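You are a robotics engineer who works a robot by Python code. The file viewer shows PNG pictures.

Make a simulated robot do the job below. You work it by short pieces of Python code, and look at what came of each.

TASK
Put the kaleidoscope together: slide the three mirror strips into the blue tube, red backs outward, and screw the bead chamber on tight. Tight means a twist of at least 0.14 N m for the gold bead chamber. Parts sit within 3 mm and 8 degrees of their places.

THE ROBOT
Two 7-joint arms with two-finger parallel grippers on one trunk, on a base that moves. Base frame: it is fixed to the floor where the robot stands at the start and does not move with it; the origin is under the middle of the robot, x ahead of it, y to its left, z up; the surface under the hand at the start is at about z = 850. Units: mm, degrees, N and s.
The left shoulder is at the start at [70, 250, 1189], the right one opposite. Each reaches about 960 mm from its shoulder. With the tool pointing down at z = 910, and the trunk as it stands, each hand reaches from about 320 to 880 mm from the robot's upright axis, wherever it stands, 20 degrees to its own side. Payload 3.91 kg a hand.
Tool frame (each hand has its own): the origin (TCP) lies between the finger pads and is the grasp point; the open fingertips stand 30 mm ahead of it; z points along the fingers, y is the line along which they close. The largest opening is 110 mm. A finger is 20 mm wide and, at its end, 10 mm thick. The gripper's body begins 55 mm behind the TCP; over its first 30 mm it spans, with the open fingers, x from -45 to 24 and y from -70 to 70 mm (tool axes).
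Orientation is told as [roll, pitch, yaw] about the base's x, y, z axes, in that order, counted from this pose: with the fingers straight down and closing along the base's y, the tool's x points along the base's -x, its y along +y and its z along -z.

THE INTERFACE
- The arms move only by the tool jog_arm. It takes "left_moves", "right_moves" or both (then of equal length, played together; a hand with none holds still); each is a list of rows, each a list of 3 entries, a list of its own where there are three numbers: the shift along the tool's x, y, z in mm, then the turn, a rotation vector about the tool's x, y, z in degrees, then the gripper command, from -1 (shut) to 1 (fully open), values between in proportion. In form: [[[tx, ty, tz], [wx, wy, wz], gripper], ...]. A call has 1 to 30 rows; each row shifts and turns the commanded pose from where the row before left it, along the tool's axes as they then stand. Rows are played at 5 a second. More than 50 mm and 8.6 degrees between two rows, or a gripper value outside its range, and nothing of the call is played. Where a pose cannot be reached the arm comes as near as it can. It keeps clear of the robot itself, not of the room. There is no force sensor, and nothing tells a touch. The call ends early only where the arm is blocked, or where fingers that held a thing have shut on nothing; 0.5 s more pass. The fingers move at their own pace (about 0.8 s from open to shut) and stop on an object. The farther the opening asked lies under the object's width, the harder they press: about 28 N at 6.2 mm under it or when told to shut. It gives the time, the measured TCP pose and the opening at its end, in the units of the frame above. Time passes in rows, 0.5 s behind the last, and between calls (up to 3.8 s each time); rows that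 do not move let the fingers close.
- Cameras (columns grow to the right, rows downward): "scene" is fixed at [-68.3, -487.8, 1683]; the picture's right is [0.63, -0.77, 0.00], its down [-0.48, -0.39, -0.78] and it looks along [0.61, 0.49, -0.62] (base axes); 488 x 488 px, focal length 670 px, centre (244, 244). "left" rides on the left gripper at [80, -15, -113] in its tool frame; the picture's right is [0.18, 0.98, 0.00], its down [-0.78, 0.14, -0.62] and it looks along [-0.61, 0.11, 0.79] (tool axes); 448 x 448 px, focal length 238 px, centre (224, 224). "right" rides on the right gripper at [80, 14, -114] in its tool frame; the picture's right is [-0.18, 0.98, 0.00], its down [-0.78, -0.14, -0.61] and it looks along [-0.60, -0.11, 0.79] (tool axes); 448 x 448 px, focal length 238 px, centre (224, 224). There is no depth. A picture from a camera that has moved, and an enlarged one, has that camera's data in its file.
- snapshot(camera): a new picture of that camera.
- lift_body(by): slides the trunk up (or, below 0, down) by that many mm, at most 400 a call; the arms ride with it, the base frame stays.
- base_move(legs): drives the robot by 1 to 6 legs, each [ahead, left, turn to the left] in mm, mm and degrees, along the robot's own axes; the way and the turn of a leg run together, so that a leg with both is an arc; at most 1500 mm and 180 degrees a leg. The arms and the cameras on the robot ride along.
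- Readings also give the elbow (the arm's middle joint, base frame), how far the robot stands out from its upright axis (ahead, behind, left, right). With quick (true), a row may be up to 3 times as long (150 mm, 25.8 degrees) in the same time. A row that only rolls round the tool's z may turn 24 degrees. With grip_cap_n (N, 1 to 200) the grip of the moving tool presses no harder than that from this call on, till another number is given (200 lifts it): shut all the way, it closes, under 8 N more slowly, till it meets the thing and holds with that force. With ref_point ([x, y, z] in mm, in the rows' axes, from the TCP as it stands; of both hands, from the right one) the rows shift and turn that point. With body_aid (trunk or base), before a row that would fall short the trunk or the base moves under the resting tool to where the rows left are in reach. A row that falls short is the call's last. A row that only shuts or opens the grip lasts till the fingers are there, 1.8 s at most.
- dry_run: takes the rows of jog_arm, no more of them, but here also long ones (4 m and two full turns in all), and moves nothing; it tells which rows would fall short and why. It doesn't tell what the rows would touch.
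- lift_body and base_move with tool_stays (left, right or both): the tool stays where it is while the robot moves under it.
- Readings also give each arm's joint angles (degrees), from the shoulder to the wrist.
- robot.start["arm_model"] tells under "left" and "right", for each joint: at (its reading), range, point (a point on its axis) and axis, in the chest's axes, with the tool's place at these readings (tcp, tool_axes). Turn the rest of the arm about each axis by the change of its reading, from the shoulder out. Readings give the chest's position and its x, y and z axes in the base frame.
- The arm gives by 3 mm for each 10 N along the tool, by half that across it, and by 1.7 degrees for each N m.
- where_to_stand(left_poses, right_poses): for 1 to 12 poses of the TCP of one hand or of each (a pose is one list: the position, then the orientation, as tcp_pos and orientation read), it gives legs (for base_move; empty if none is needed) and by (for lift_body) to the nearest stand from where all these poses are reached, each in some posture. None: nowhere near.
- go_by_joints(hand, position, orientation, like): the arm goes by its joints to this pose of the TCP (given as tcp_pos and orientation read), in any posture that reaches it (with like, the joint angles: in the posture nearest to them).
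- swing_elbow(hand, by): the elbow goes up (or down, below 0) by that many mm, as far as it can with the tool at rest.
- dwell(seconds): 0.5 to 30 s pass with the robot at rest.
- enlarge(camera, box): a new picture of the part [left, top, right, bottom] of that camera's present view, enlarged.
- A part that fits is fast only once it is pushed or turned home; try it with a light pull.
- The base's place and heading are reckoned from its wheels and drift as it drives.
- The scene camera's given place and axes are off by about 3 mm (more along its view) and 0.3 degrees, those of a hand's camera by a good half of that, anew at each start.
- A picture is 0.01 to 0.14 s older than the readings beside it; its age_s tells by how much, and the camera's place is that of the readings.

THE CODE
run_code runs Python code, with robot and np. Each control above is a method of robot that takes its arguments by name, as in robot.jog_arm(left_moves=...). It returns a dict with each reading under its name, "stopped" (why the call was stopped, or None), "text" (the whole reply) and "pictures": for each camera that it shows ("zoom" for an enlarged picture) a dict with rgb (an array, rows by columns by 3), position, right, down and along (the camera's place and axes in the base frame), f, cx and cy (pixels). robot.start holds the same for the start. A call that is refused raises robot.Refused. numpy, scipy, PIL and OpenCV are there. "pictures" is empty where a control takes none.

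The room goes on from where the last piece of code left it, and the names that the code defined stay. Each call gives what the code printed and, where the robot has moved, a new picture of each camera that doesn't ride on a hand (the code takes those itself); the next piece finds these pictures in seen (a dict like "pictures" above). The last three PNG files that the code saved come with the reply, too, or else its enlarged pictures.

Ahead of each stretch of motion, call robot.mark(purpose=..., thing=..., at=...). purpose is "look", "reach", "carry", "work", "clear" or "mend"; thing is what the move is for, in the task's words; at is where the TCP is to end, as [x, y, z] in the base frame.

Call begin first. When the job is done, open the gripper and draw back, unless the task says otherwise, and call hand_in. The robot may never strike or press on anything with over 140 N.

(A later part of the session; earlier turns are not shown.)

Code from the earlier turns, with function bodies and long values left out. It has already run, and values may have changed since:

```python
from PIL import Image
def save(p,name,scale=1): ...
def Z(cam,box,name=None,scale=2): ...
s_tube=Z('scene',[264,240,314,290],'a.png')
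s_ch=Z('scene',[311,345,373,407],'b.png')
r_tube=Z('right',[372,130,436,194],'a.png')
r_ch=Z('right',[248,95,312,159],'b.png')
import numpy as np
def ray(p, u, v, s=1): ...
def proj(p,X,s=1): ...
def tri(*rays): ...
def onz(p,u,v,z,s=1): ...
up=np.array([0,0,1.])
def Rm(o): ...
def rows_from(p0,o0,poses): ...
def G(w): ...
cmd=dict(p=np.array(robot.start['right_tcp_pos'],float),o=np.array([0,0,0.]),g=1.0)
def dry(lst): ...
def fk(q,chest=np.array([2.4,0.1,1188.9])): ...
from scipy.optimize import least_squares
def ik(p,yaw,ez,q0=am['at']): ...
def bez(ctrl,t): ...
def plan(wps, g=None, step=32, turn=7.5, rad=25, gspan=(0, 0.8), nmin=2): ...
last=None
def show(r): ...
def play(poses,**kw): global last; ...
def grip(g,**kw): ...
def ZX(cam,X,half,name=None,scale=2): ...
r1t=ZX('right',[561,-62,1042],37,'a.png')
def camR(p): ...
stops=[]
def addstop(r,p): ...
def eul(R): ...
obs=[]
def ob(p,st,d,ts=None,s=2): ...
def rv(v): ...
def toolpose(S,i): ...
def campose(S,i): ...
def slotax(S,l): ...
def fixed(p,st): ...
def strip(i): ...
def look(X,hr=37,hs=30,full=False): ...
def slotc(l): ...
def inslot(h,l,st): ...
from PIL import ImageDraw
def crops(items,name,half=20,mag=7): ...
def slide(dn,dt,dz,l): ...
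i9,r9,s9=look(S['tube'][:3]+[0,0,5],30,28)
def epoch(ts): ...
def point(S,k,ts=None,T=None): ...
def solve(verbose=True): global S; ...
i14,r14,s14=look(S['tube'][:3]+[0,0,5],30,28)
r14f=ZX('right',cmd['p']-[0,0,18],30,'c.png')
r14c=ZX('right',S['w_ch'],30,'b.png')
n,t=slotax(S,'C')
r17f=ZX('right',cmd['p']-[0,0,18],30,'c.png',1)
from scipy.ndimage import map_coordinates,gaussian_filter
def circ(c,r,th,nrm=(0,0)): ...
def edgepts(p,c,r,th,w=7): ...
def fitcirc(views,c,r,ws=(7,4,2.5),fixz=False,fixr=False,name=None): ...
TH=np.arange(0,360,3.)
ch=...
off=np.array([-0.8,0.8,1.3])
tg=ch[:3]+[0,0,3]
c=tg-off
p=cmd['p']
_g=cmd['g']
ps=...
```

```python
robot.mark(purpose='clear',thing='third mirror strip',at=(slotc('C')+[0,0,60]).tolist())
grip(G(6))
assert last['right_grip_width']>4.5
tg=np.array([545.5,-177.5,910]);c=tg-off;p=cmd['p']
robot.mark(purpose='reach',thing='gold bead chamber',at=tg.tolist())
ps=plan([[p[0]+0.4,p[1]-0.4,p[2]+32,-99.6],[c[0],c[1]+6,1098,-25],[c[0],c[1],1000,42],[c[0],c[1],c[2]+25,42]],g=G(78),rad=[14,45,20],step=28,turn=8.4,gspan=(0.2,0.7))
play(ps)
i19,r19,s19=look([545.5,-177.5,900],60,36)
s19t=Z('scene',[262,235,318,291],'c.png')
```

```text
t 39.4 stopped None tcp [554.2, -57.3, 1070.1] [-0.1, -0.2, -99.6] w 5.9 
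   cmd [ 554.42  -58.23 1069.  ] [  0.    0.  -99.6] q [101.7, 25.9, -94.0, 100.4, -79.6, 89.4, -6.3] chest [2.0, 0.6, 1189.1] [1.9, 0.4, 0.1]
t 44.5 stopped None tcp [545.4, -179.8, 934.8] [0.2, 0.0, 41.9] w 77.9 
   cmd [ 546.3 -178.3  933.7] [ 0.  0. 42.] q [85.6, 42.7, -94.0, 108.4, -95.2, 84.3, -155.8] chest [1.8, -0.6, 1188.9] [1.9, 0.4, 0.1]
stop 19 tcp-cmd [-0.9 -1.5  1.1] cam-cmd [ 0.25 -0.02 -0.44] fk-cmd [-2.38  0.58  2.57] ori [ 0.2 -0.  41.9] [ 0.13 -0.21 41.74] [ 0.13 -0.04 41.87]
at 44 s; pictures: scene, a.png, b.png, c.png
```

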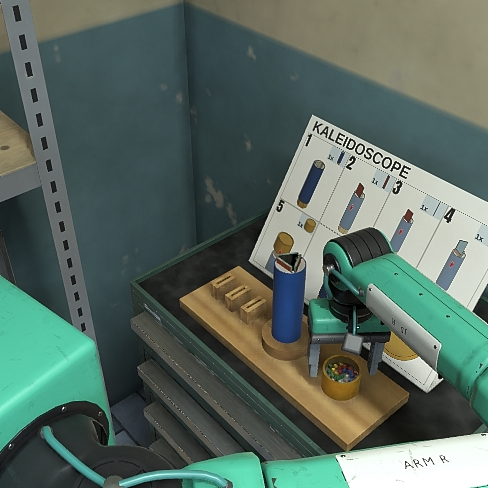

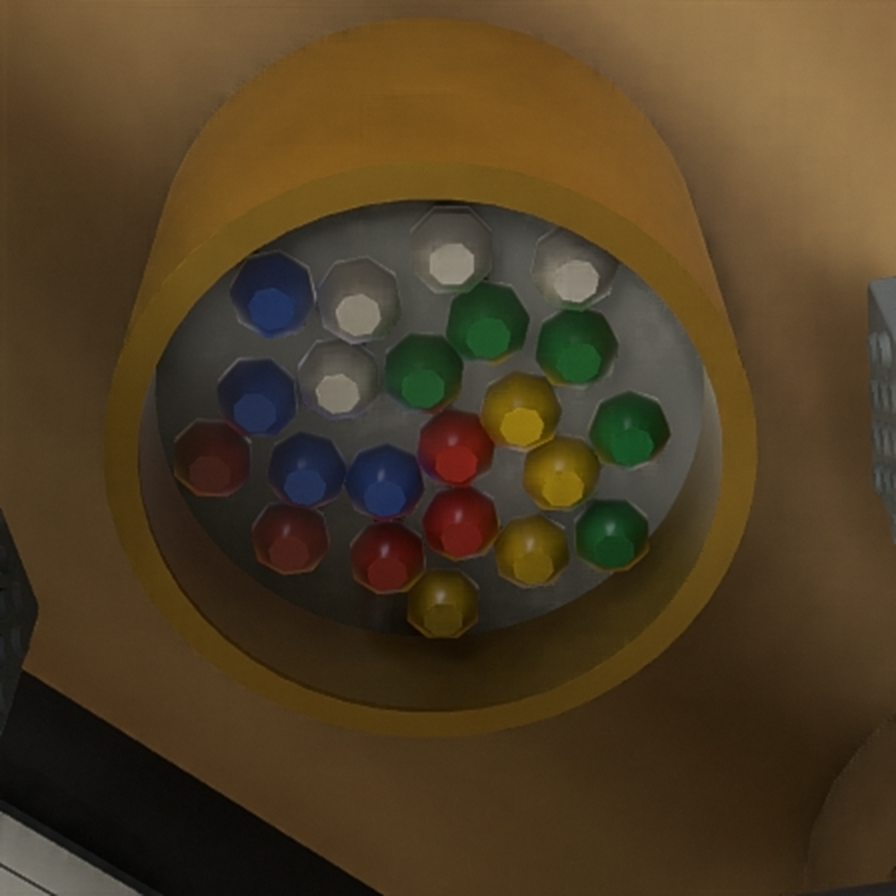

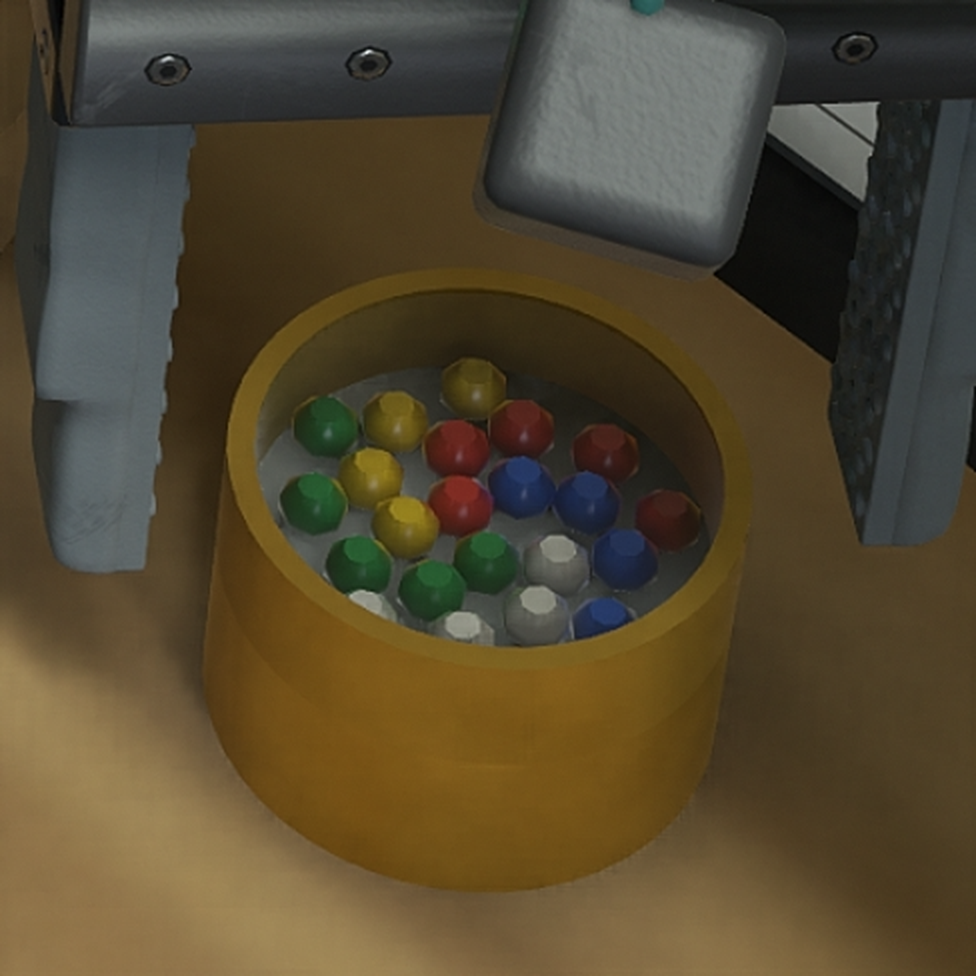

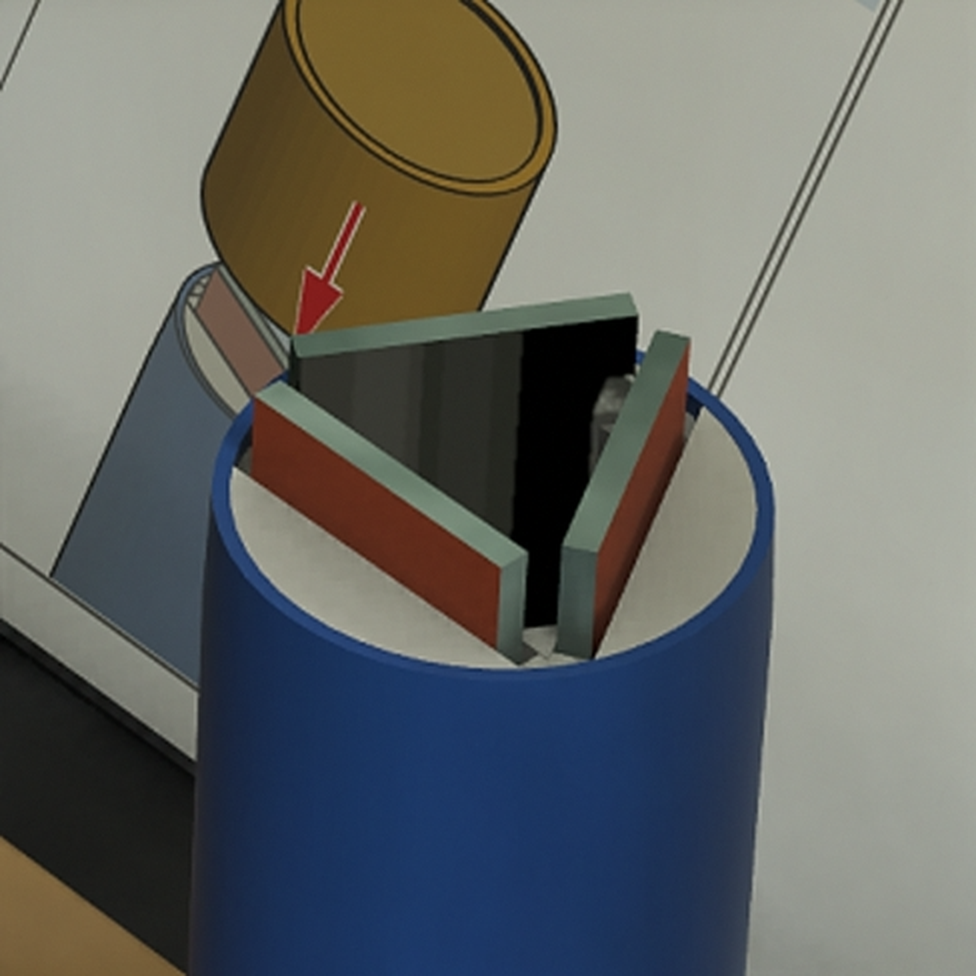

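```python
names=['w_bw1','w_bw2','w_bw3','w_by','w_br','w_bg','w_br2','w_by2']
ob(r19,i19,dict(zip(names,[(452,264),(356,316),(336,393),(521,426),(456,464),(629,440),(209,467),(441,618)])))
ob(s19,None,dict(zip(names,[(462,626),(538,601),(558,548),(407,512),(461,490),(313,487),(671,503),(474,372)])))
ob(r_ch,0,dict(zip(names[:4],[(365,354),(329,433),(352,496),(490,417)])))
ob(r14c,i14,dict(zip(names[:4],[(364,477),(433,486),(483,453),(404,361)])))
ob(s19,None,{'F+':(144,569),'F-':(863,543)},ts=i19);ob(r19,i19,{'F+':(868,282)})
obs[:]=[o for o in obs if o[0]!='w_ch']
for k in names: S[k]=np.array([545,-177,900.])
solve(False);print(S['sc'],S['hc'],S['fing'],[S[k][2].round(1) for k in names])
ch=fitcirc([(fixed(s_ch,None),TH),(fixed(r19,i19),np.arange(-60,140,3.))],[546,-177,906.5],28.8,name='a.png')
chb=fitcirc([(fixed(s_ch,None),np.arange(135,280,3.)),(fixed(r19,i19),np.arange(160,270,3.))],[ch[0],ch[1],869.3],ch[3],fixr=True,name='b.png')
p,R=toolpose(S,i19);print('chamber top in tool',R.T@(ch[:3]-p),ch[:3]-p)
tb=fitcirc([(fixed(s19t,None),np.r_[np.arange(-50,-5,2.),np.arange(112,126,2.)])],S['tube'][:3],24,fixz=True,fixr=True,ws=(3,2))
tbi=fitcirc([(fixed(s19t,None),np.r_[np.arange(125,215,2.),np.arange(245,335,2.)])],S['tube'][:3],22.5,fixz=True,ws=(4,2),name='c.png')
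```

```text
rms px 0.5286427933676497 [('Ce+', 0, 0, array([-2.9, -0.5])), ('Ce+', None, 8, array([0.7, 2.2]))]
tube [ 566.28  -59.74 1038.83   50.48   13.77   17.65    9.64   11.96   -1.87   15.47]
L [154.7]
ep0 [ 0.12  0.19 -0.29]
ep1 [ 0.03 -0.01  0.09]
H1 [ 0.08 -0.06 20.23 -0.22  0.16 -0.18]
H2 [-0.26  0.04 20.22  0.02  0.35 -0.13]
H3 [-0.37  0.03 20.54  0.01  0.19 -0.22]
tool 19 [ 545.56 -178.32  933.9 ] -cmd [-0.74 -0.02  0.2 ] [ 0.15 -0.15 41.81]
[ 0.03 -1.11 -1.84  0.21 -0.    0.03] [-2.11  0.49  2.14 -0.22 -0.02  0.21] [ 9.76  0.81 29.78] [np.float64(899.6), np.float64(899.5), np.float64(899.6), np.float64(899.6), np.float64(899.1), np.float64(900.1), np.float64(902.0), np.float64(899.1)]
circle [ 546.02 -177.62  907.1    29.01] median res 0.059 [120, 67]
circle [ 546.13 -177.56  869.02   29.01] median res 0.004 [49, 37]
chamber top in tool [-0.74  0.14 26.8 ] [  0.47   0.7  -26.8 ]
circle [ 566.25  -59.71 1038.83   24.  ] median res 0.003 [29]
circle [ 566.27  -59.68 1038.83   22.42] median res 0.008 [90]
at 44 s; pictures: a.png, b.png, c.png
```

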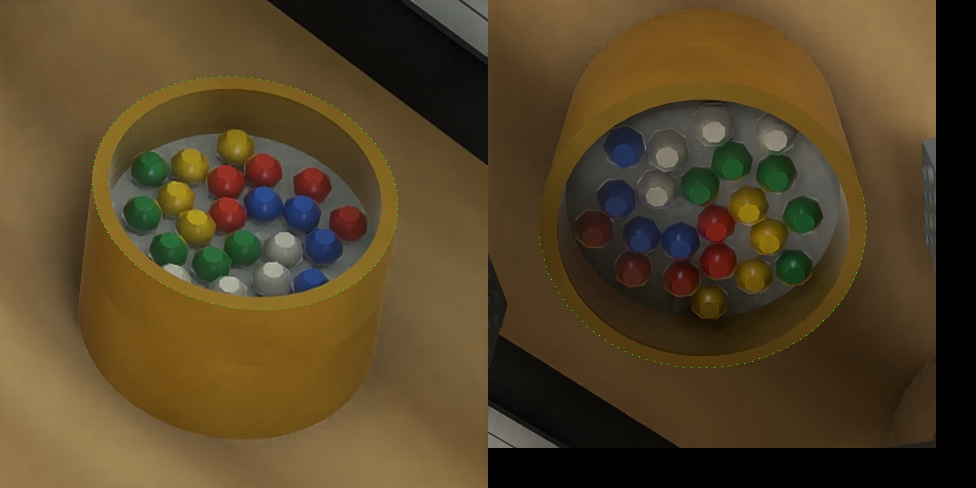

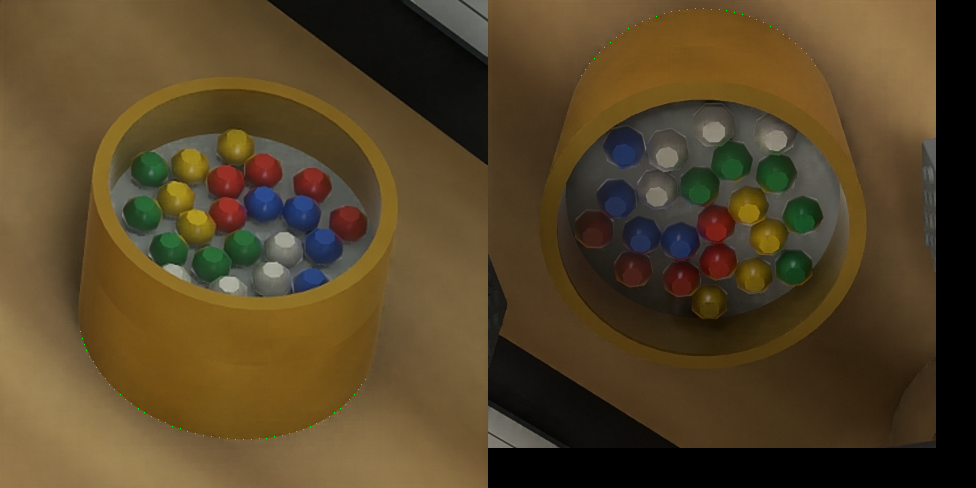

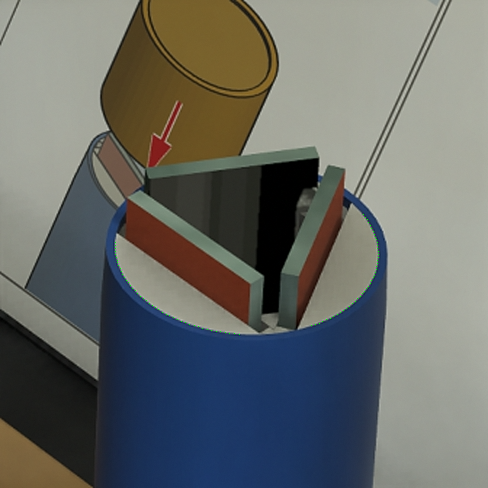

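```python
p=cmd['p']+[0.5,0.7,-24.5]
ps=plan([[*p,42]],step=14);ps.append((p,ps[-1][1],-1))
play(ps,grip_cap_n=14)
i20,r20,s20=look([546,-177.6,900],60,36)
S[f'st{i20}']=np.zeros(6)
def intool(r,i,guess=(0,0,2.3),name=None):
    # chamber's top rim in the tool frame, from the hand camera alone
    S[f'st{i}']=S.get(f'st{i}',np.zeros(6));p,R=toolpose(S,i);az=eul(R)[2]
    x=fitcirc([(fixed(r,i),az+np.r_[np.arange(-65,65,2.),np.arange(115,245,2.)])],p+R@np.array(guess),26,fixr=True,ws=(7,4,2.5),name=name)
    return R.T@(x[:3]-p)
print(fitcirc([(fixed(s_ch,None),TH)],ch[:3],26,fixz=True))
print(intool(r20,i20,name='c.png'))
```

```text
t 47.6 stopped None tcp [544.5, -176.2, 909.1] [0.0, 0.1, 41.9] w 59.0 
   cmd [ 546.8 -177.6  909.2] [ 0.  0. 42.] q [83.6, 42.1, -95.1, 107.7, -97.4, 82.7, -155.6] chest [1.8, -0.5, 1188.9] [1.9, 0.4, 0.1]
stop 20 tcp-cmd [-2.3  1.4 -0.1] cam-cmd [-1.02  1.11  0.66] fk-cmd [-3.52  1.56  2.97] ori [ 0.   0.1 41.9] [-0.08  0.04 41.72] [-0.04  0.18 41.9 ]
circle [ 545.98 -177.67  907.1    25.91] median res 0.003 [118]
[ 545.98 -177.67  907.1    25.91]
circle [ 546.53 -175.88  907.23   26.  ] median res 0.004 [129]
[-0.97 -0.05  2.63]
at 48 s; pictures: scene, a.png, b.png, c.png
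```

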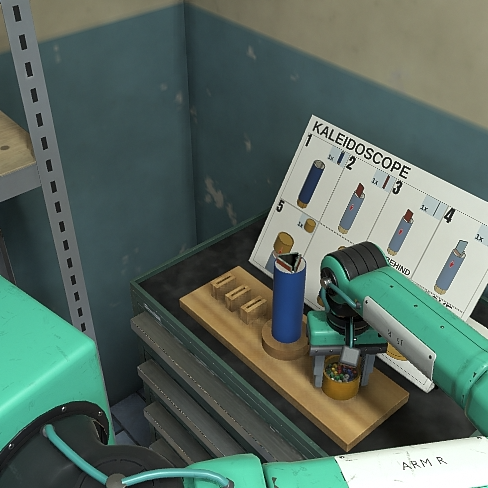

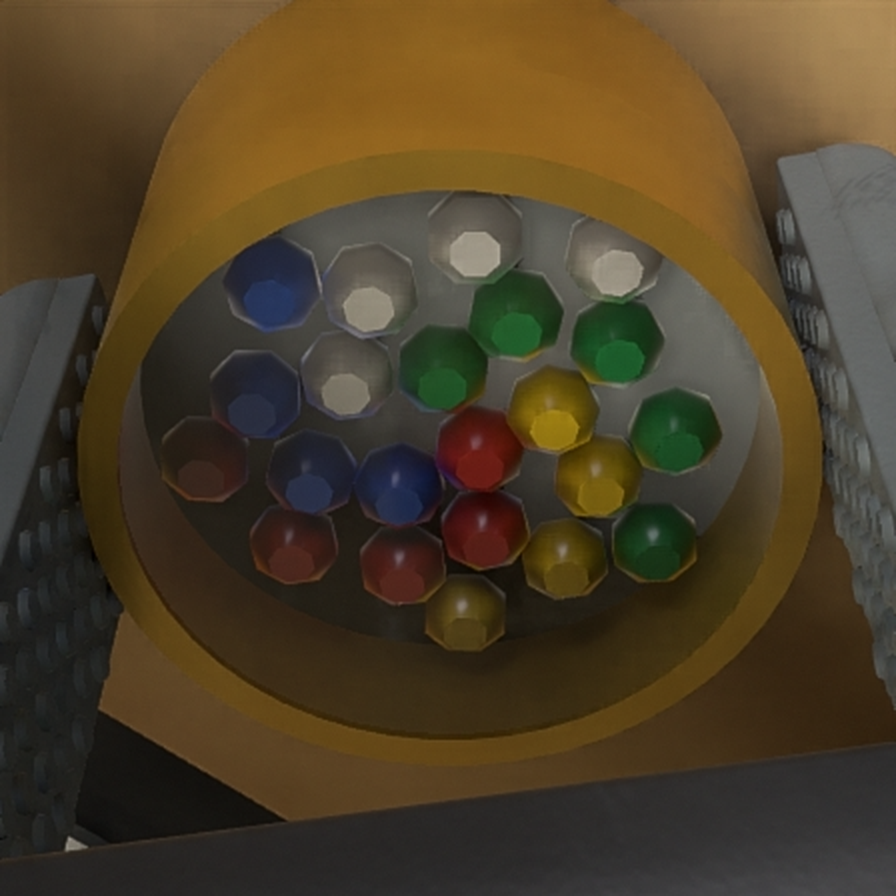

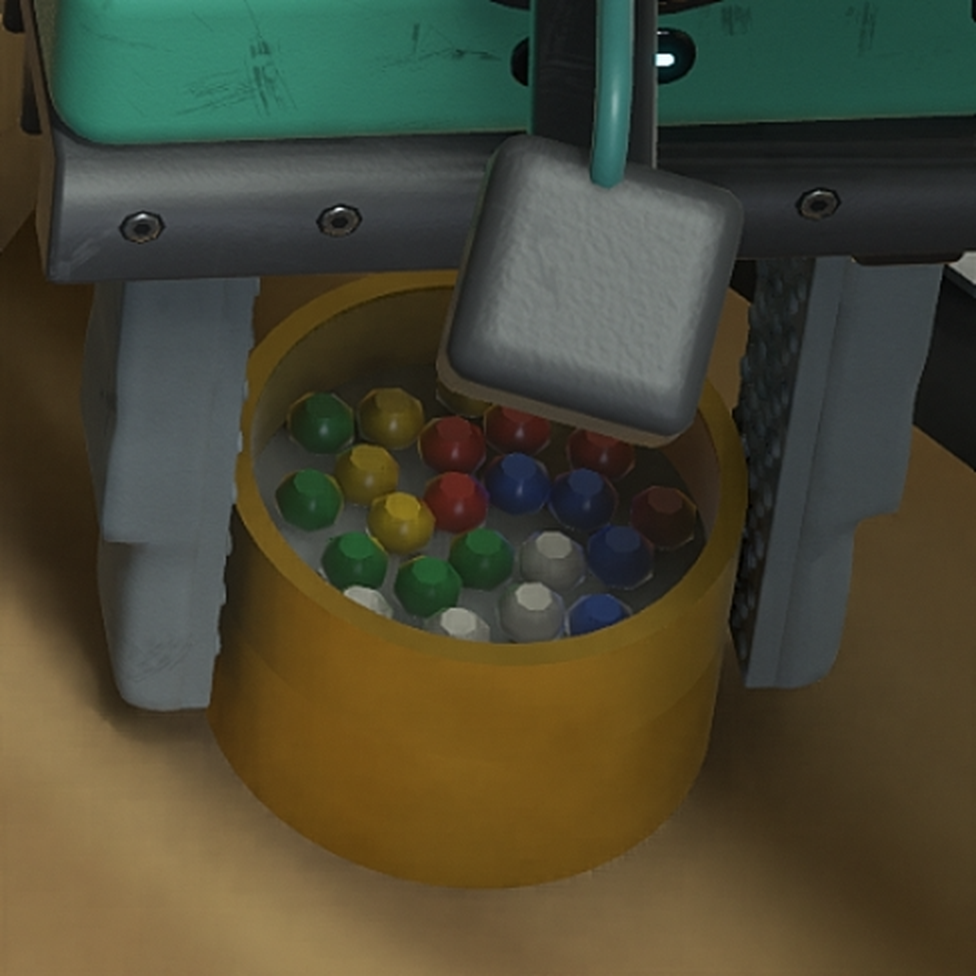

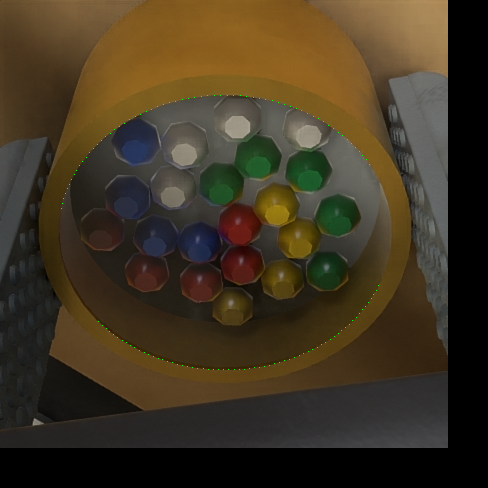

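```python
off=np.array([-0.7,0.7,1.0]);ecc=np.array([-0.8,0,0])
T0=np.array([566.27,-59.7,1038.83])
c=T0-off-Rm([0,0,52])@ecc
robot.mark(purpose='carry',thing='gold bead chamber onto the blue tube',at=[566,-60,1073])
p=cmd['p']
ps=plan([[p[0],p[1],p[2]+60,42],[p[0]+4,p[1]+22,1112,49],[c[0],c[1],1110,52],[c[0],c[1],1082,52]],rad=[25,40,12],step=26)
print(np.array([np.r_[q[0],np.linalg.norm(q[0][:2]-c[:2])] for q in ps]))
play(ps)
i21,r21,s21=look(T0+[0,0,20],70,40)
```

```text
[[ 546.8  -177.6   917.84  118.22]
 [ 546.8  -177.6   935.12  118.22]
 [ 546.88 -177.16  961.04  117.77]
 [ 547.31 -174.8   986.84  115.38]
 [ 548.01 -170.93 1012.46  111.44]
 [ 548.73 -166.99 1038.08  107.43]
 [ 549.45 -163.04 1063.69  103.42]
 [ 550.52 -156.97 1088.75   97.25]
 [ 553.46 -139.47 1106.87   79.51]
 [ 557.62 -114.48 1111.13   54.18]
 [ 561.86  -88.91 1110.59   28.26]
 [ 565.97  -64.09 1107.15    3.1 ]
 [ 566.48  -61.03 1090.64    0.  ]
 [ 566.48  -61.03 1082.      0.  ]]
t 50.9 stopped None tcp [565.0, -58.4, 1083.7] [0.0, 0.1, 52.0] w 59.0 
   cmd [ 566.48  -61.03 1082.  ] [ 0.  0. 52.] q [97.6, 25.7, -87.2, 98.1, -82.4, 95.1, -159.1] chest [2.4, 0.9, 1188.9] [1.9, 0.4, 0.1]
stop 21 tcp-cmd [-1.48  2.63  1.7 ] cam-cmd [-1.67  2.32 -0.31] fk-cmd [-2.72  3.07  1.99] ori [ 0.   0.1 52. ] [-0.01 -0.13 52.06] [-0.09  0.08 52.  ]
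at 51 s; pictures: scene, a.png, b.png
```

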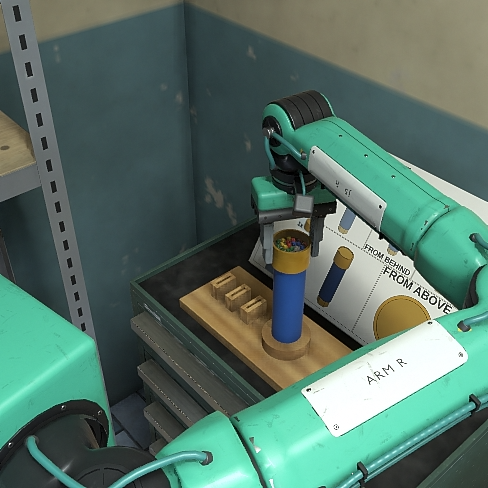

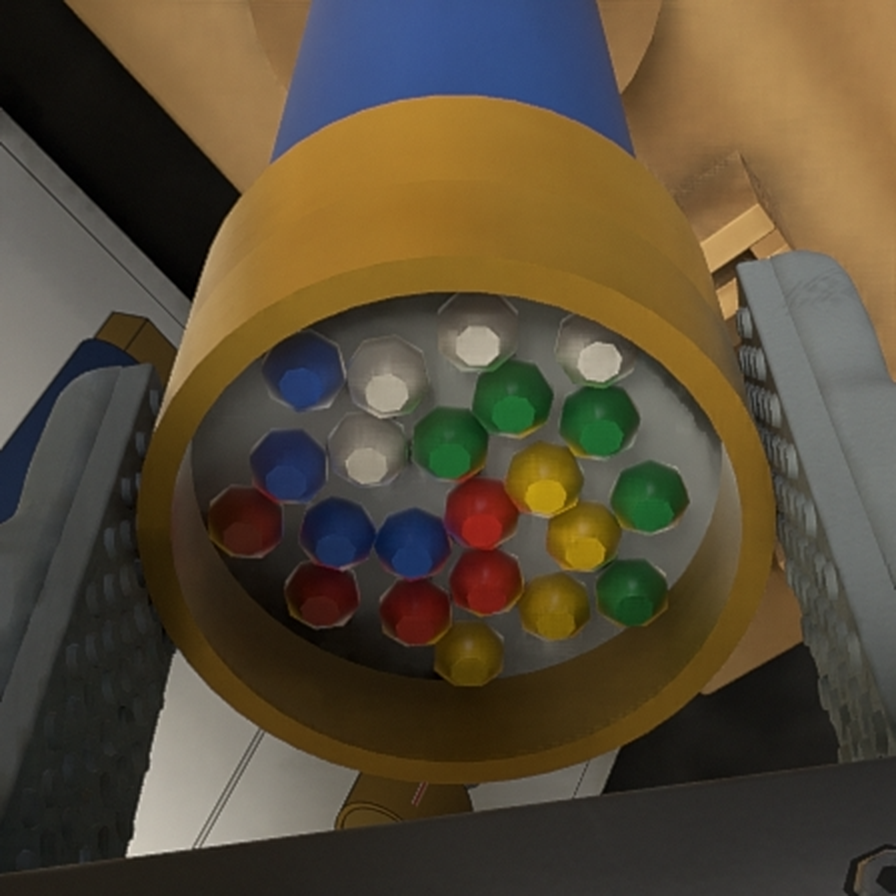

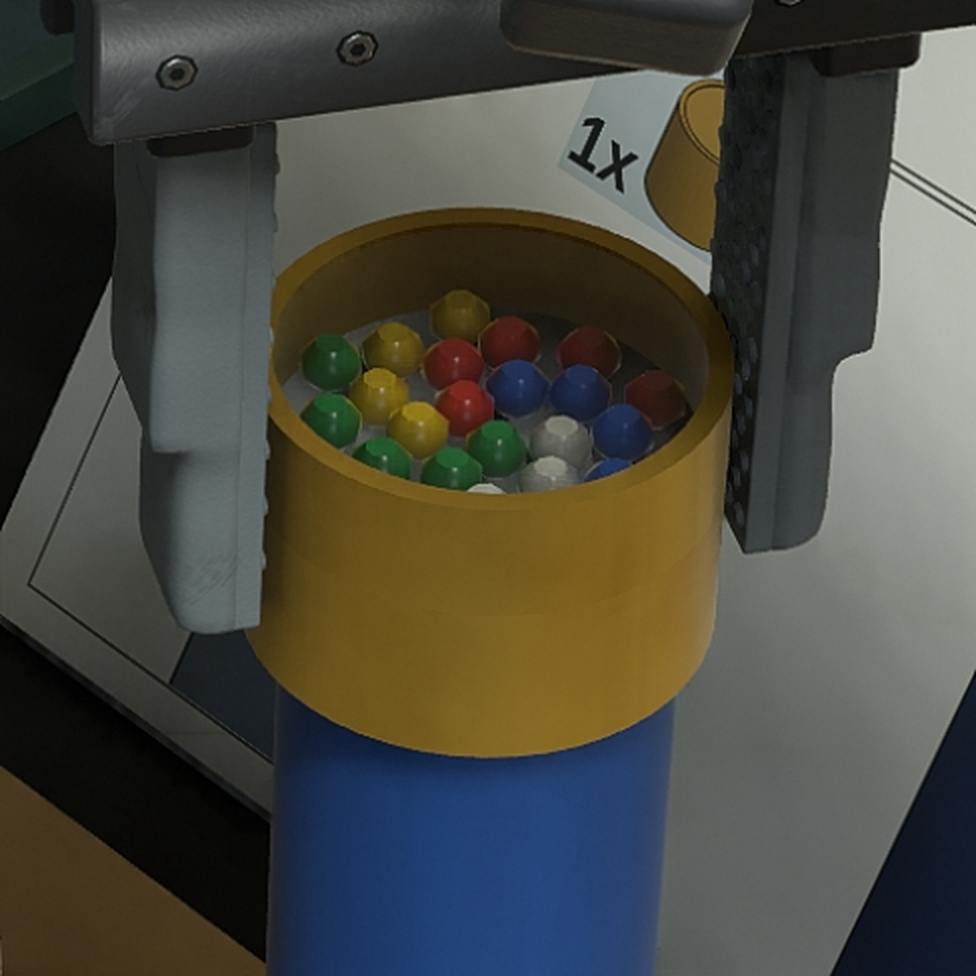

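```python
r21h=ZX('right',[570,40,890],40,'a.png')
S[f'st{i21}']=np.zeros(6)
for j in range(5): print(j,proj(fixed(r21h,i21),S[f'w_h{j}'],2))
print(intool(r21,i21,guess=(-0.9,0,2.5)))
x=fitcirc([(fixed(s21,None),TH)],[565.5,-58.3,1080],25.93,fixr=True,name='b.png');print(x[:3]-T0)
r21f=robot.snapshot(camera='right')['pictures']['right'];save(r21f,'c.png',2)
```

```text
0 [399.91 249.62]
1 [572.75 494.59]
2 [360.74 162.06]
3 [475.95 362.12]
4 [640.99 594.59]
circle [ 565.43  -58.   1079.16   26.  ] median res 0.002 [130]
[-0.94 -0.06  2.53]
circle [ 566.    -59.22 1081.17   25.93] median res 0.02 [117]
[-0.27  0.48 42.34]
at 51 s; pictures: a.png, b.png, c.png
```

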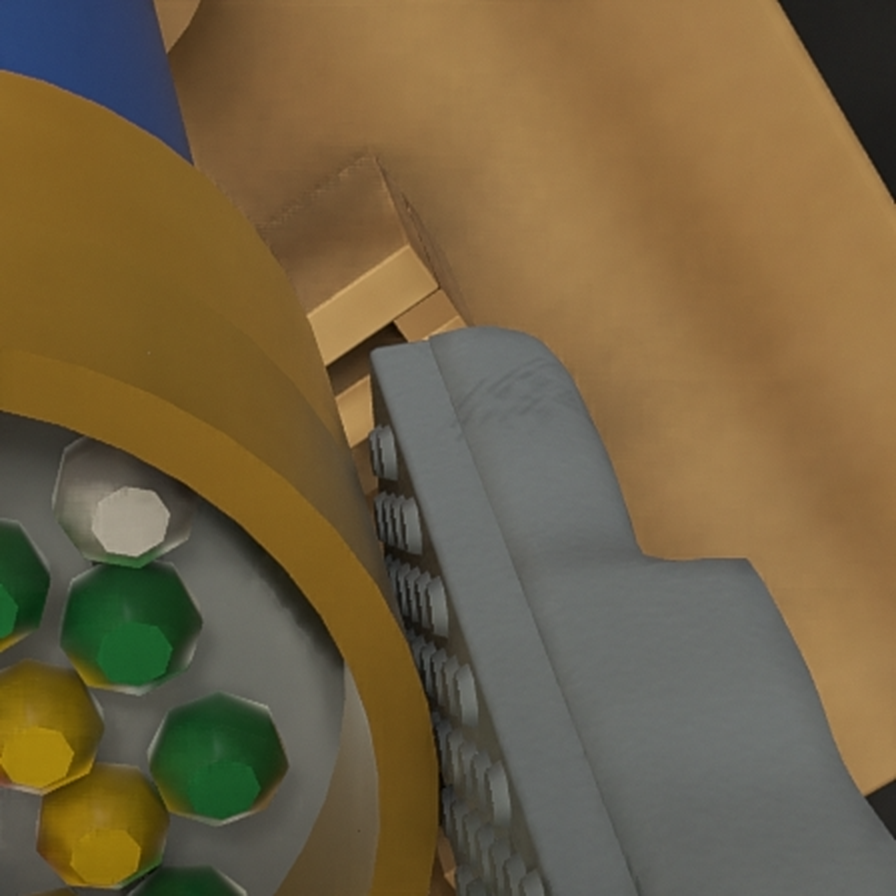

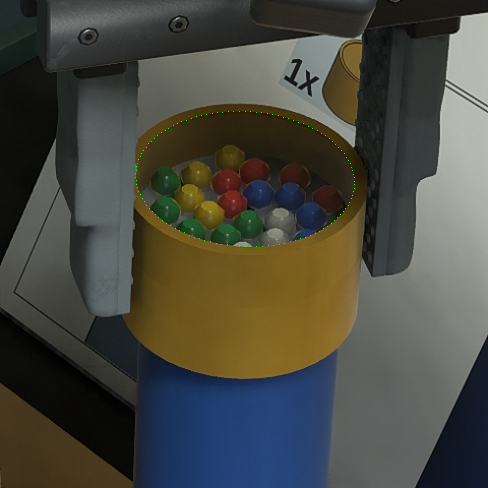

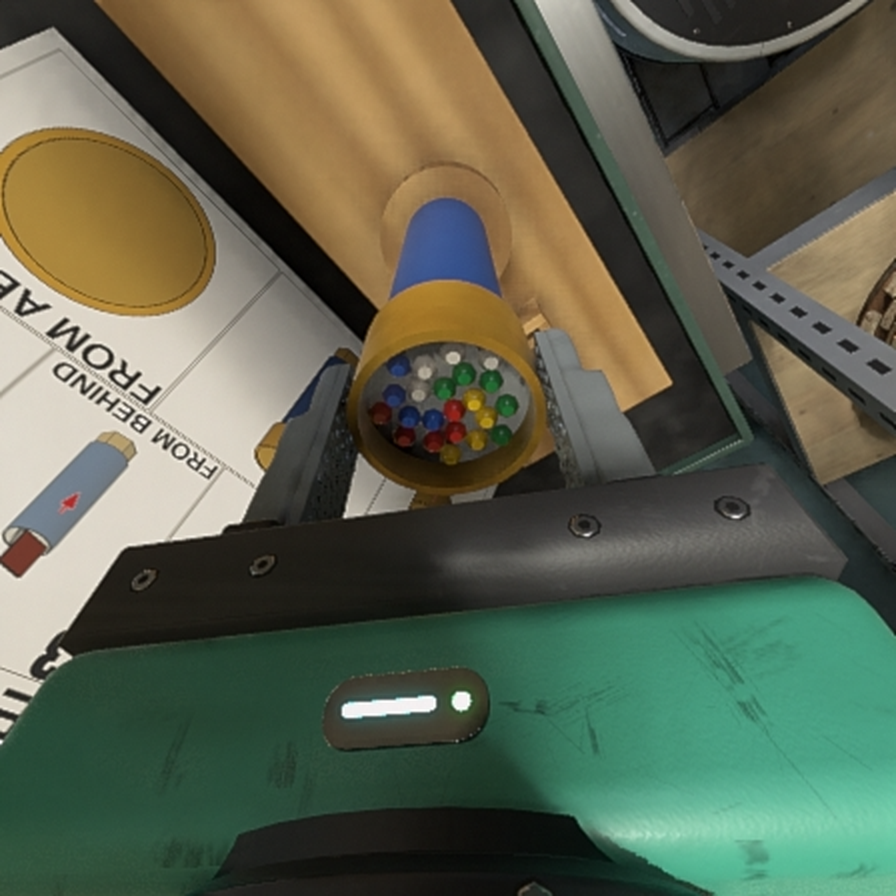

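```python
ob(r21h,i21,{'w_h0':(409,246),'w_h2':(371,155),'F+':(371,351)});ob(r21,i21,{'F-':(152,362)})
ob(s21,None,{'F+':(259,626),'F-':(744,554)},ts=i21)
solve(False)
e=intool(r21,i21,guess=(-0.9,0,2.5));p,R=toolpose(S,i21);print(e,p+R@e-T0)
x=fitcirc([(fixed(s21,None),TH),(fixed(r21,i21),52+np.r_[np.arange(-65,65,2.),np.arange(115,245,2.)])],p+R@e,25.93,ws=(5,3,2));print('top',x[:3]-T0)
x2=fitcirc([(fixed(s21,None),np.arange(150,280,2.)),(fixed(r21,i21),np.arange(180,285,2.))],x[:3]-[0,0,38],29,fixr=True,fixz=True,ws=(5,3,2));print('bottom',x2[:3]-T0)
```

```text
rms px 0.5269332523110165 [('Ce+', 0, 0, array([-2.9, -0.6])), ('Ce+', None, 8, array([0.7, 2.2]))]
tube [ 566.2   -59.68 1038.8    50.48   13.77   17.65    9.64   11.97   -1.87   15.48]
L [154.73]
ep0 [ 0.12  0.19 -0.29]
ep1 [ 0.03 -0.01  0.09]
H1 [ 0.1  -0.06 20.21 -0.22  0.16 -0.17]
H2 [-0.25  0.04 20.23  0.03  0.35 -0.12]
H3 [-0.36  0.03 20.54  0.01  0.2  -0.22]
tool 21 [ 565.73  -59.26 1082.73] -cmd [-0.74  1.77  0.73] [-0.02 -0.07 52.05]
circle [ 566.36  -58.55 1080.18   26.  ] median res 0.002 [130]
[-0.94 -0.06  2.55] [ 0.09  1.15 41.35]
circle [ 566.04  -58.98 1080.96   25.88] median res 0.084 [115, 130]
top [-0.23  0.72 42.13]
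circle [ 566.08  -58.91 1042.96   29.  ] median res 0.077 [65, 53]
bottom [-0.19  0.79  4.13]
at 51 s; pictures: none, as the robot has not moved
```

```python
T0=S['tube'][:3].copy()
p=cmd['p']+[0.1,-0.6,0]
play([(p-[0,0,d],cmd['o'],-1) for d in (2,4.5,7,9)])
BOX=[250,206,330,286]
def chstate(zg,pics=True):
    p=robot.snapshot(camera='right')['pictures']['right'];i=addstop(last,p)
    r=Z('right',[153,125,293,265],'a.png' if pics else None,1.5);s=Z('scene',BOX,'b.png' if pics else None,1.5)
    e=intool(r,i,guess=(-0.9,0,2.5));print('chamber in tool',e)
    pp=(stops[i]['tcp']+stops[i]['pc'])/2;R=stops[i]['R'];g=pp+R@e;print('by readings',g-T0,'overlap',38-(g-T0)[2])
    x=fitcirc([(fixed(s,None),TH)],[T0[0],T0[1],g[2]],25.93,fixr=True,ws=(7,4,2));print('scene',x[:3]-T0)
    # same ray, brought to the tube's axis
    o_=campose(S,None)[0];d=x[:3]-o_;d/=np.linalg.norm(d);X,er=tri((o_,d),(T0,up));print('overlap if on axis',round(38-(X-T0)[2],2),'side',round(2*er[0],2))
    return i,r,s
i22,r22,s22=chstate(0)
```

```text
t 51.9 stopped None tcp [565.3, -60.1, 1073.3] [0.1, 0.1, 52.0] w 59.0 
   cmd [ 566.58  -61.63 1073.  ] [ 0.  0. 52.] q [96.8, 25.9, -87.6, 98.3, -83.1, 94.5, -159.2] chest [2.4, 0.8, 1188.9] [1.9, 0.4, 0.1]
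stop 22 tcp-cmd [-1.28  1.53  0.3 ] cam-cmd [-0.    2.78  0.36] fk-cmd [-2.26  2.42  1.34] ori [ 0.1  0.1 52. ] [ 0.08 -0.06 51.84] [ 0.01  0.15 52.  ]
circle [ 567.2   -58.13 1070.79   26.  ] median res 0.041 [129]
chamber in tool [-0.95 -0.05  2.57]
by readings [ 0.36  0.92 31.95] overlap 6.045763611189159
circle [ 566.1   -59.5  1071.87   25.93] median res 0.025 [115]
scene [-0.1   0.18 33.06]
overlap if on axis 4.92 side 0.2
at 52 s; pictures: scene, a.png, b.png
```

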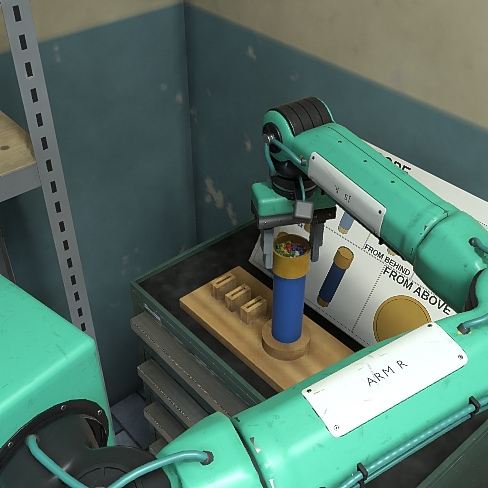

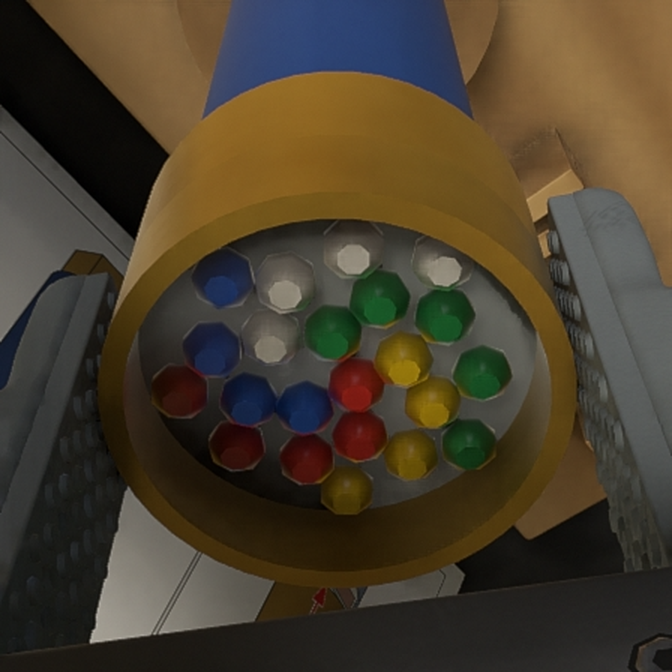

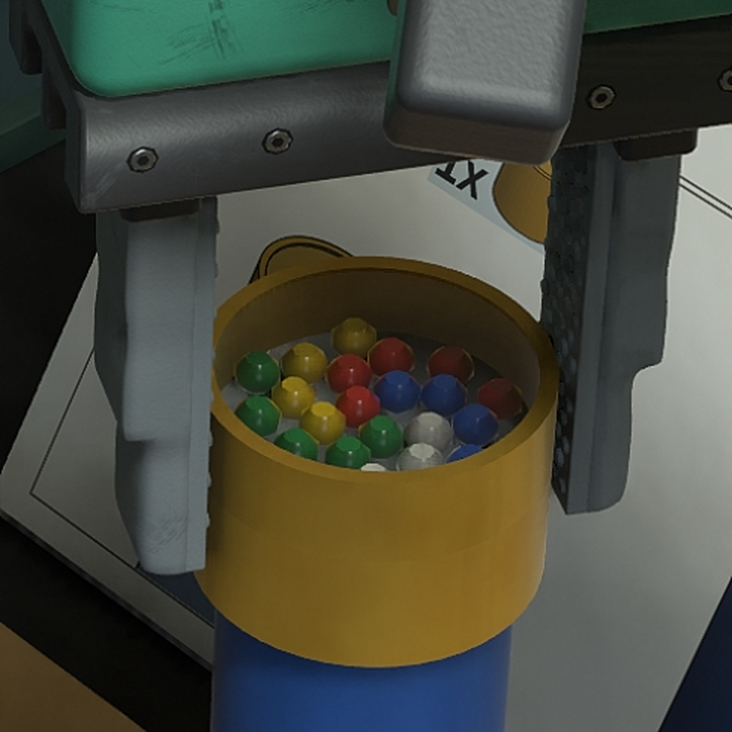

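```python
p=cmd['p'].copy()
play([(p-[0,0,d],cmd['o'],-1) for d in (2,3.5,5)])
i23,r23,s23=chstate(0)
```

```text
t 52.7 stopped None tcp [564.7, -59.0, 1073.4] [0.0, 0.0, 51.9] w 59.0 
   cmd [ 566.58  -61.63 1068.  ] [ 0.  0. 52.] q [96.8, 25.8, -87.6, 98.4, -83.3, 94.4, -159.1] chest [2.6, 0.5, 1188.7] [1.9, 0.4, 0.1]
stop 23 tcp-cmd [-1.88  2.63  5.4 ] cam-cmd [-1.92  2.66  4.7 ] fk-cmd [-2.18  3.26  6.36] ori [ 0.   0.  51.9] [-0.13 -0.19 51.97] [-0.18 -0.02 52.08]
circle [ 565.24  -58.32 1070.29   26.  ] median res 0.003 [130]
chamber in tool [-0.86 -0.06  2.41]
by readings [-0.94  1.33 31.83] overlap 6.165419108225933
circle [ 565.13  -59.75 1071.33   25.93] median res 0.04 [118]
scene [-1.06 -0.07 32.53]
overlap if on axis 6.21 side 0.54
at 53 s; pictures: scene, a.png, b.png
```

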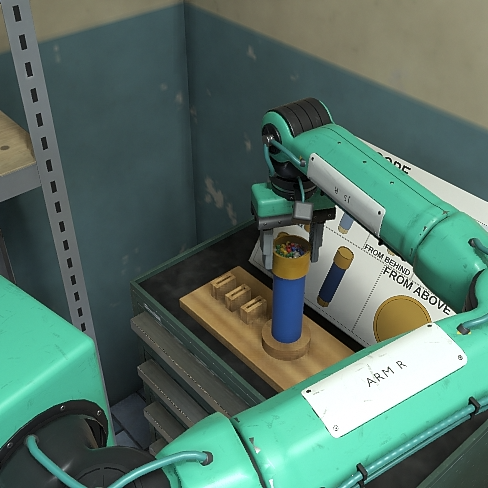

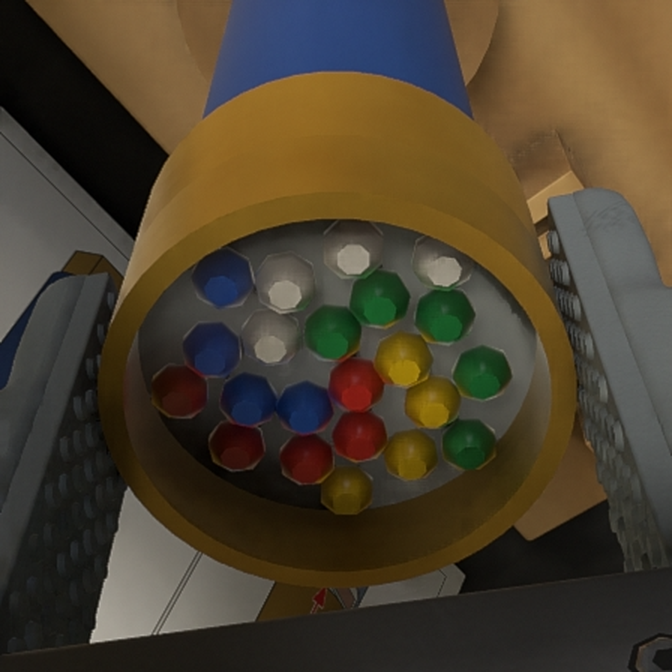

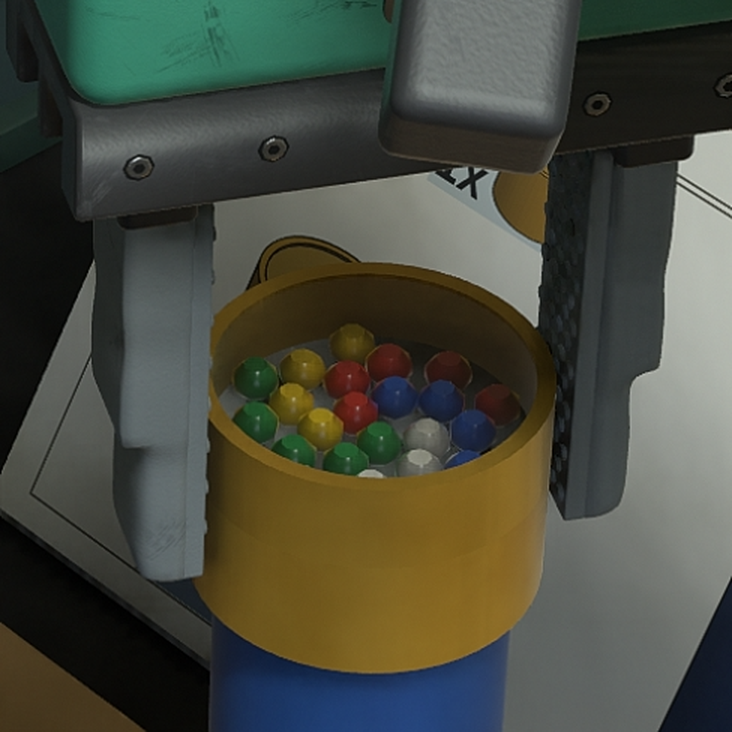

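```python
ecc=np.array([-0.85,0,0])
def screw(dyaw,dz,rate=8.4):
    cen=cmd['p']+Rm(cmd['o'])@ecc;n=2
    while True:
        v=np.minimum(1,np.minimum(np.arange(1,n+1),np.arange(n,0,-1))/2)
        if v.sum()*rate>=abs(dyaw): break
        n+=1
    out=[]
    for f in np.cumsum(v)/v.sum():
        o=cmd['o']+[0,0,dyaw*f];out.append((cen+up*dz*f-Rm(o)@ecc,o,cmd['g']))
    return out
robot.mark(purpose='work',thing='screw the gold bead chamber on',at=[566,-60,1068])
play(screw(-140,0))
i24,r24,s24=chstate(0)
```

```text
t 56.7 stopped None tcp [566.8, -58.8, 1072.3] [0.0, -0.1, -88.0] w 59.0 
   cmd [ 567.07  -60.11 1068.  ] [  0.   0. -88.] q [101.9, 25.5, -94.3, 97.9, -79.2, 89.3, -19.9] chest [2.2, 0.5, 1188.4] [1.9, 0.4, 0.1]
stop 24 tcp-cmd [-0.27  1.31  4.3 ] cam-cmd [-1.07  1.23  3.65] fk-cmd [-1.13  2.97  5.61] ori [  0.   -0.1 -88. ] [ -0.09  -0.09 -88.23] [  0.01   0.07 -88.16]
circle [ 566.    -59.73 1069.24   26.  ] median res 0.034 [128]
chamber in tool [-0.84 -0.02  2.41]
by readings [ 0.21 -0.01 30.76] overlap 7.236196730716756
circle [ 571.09  -55.87 1065.84   25.93] median res 0.034 [63]
scene [ 4.89  3.8  27.03]
overlap if on axis 6.04 side 0.41
at 57 s; pictures: scene, a.png, b.png
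```

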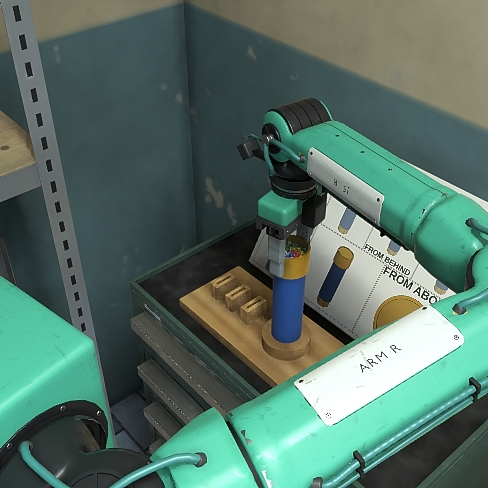

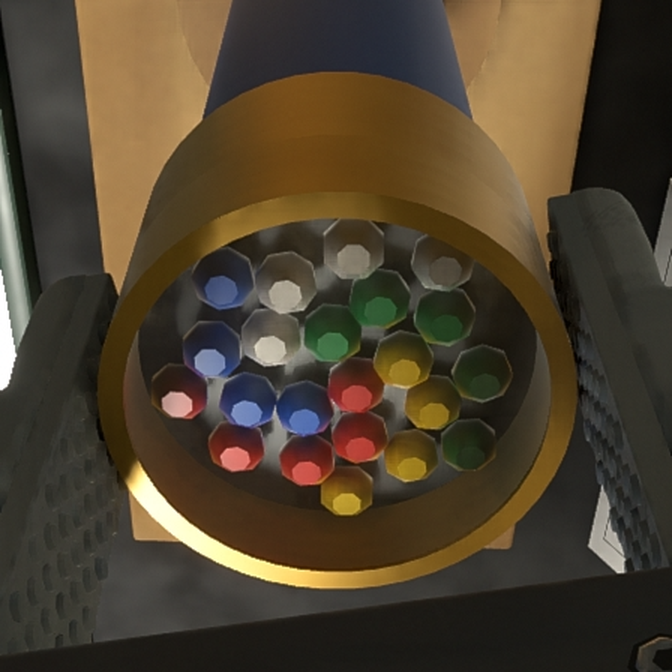

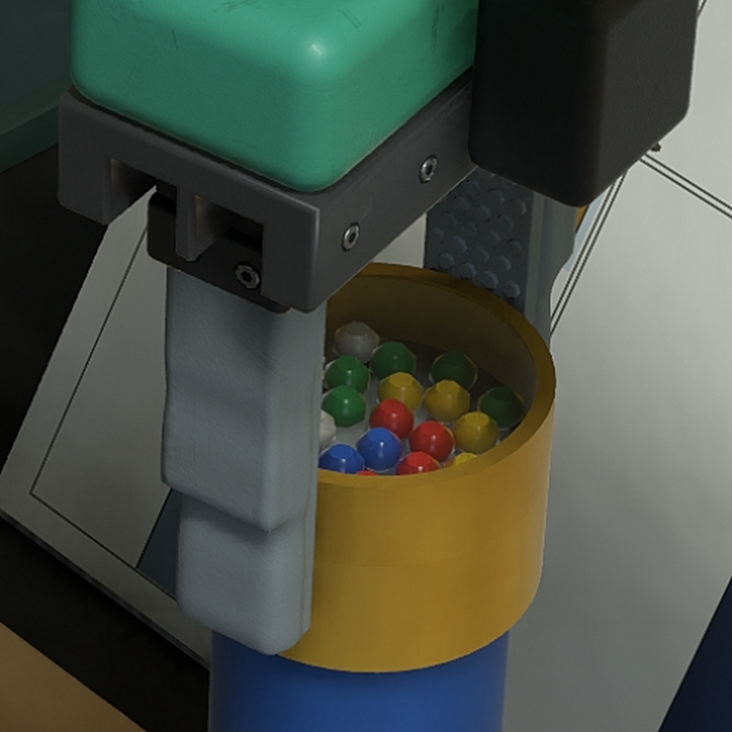

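```python
play(screw(-180,-0.8))
i25,r25,s25=chstate(0)
print([l for l in last['text'].split('\n') if 'allow' in l])
```

```text
t 61.5 stopped None tcp [566.2, -58.6, 1071.2] [0.1, 0.2, 92.4] w 59.0 
   cmd [ 567.13  -61.81 1067.2 ] [   0.    0. -268.] q [111.3, 24.1, -106.7, 98.1, -71.6, 80.3, 157.2] chest [2.5, 0.6, 1188.8] [1.9, 0.4, 0.1]
stop 25 tcp-cmd [-0.93  3.21  4.  ] cam-cmd [-1.12  2.36  4.11] fk-cmd [-1.49  2.65  5.14] ori [ 0.1  0.2 92.4] [ 0.1  -0.1  92.13] [ 0.07  0.18 92.35]
circle [ 566.03  -58.5  1068.89   26.  ] median res 0.035 [119]
chamber in tool [-0.94 -0.06  2.42]
by readings [-0.08  1.59 30.02] overlap 7.976339732867473
circle [ 568.85  -57.85 1066.93   25.93] median res 0.029 [59]
scene [ 2.66  1.83 28.12]
overlap if on axis 7.3 side 0.03
["right joints allow a turn about the tool's z of: [40.0, -330.0]"]
at 62 s; pictures: scene, a.png, b.png
```

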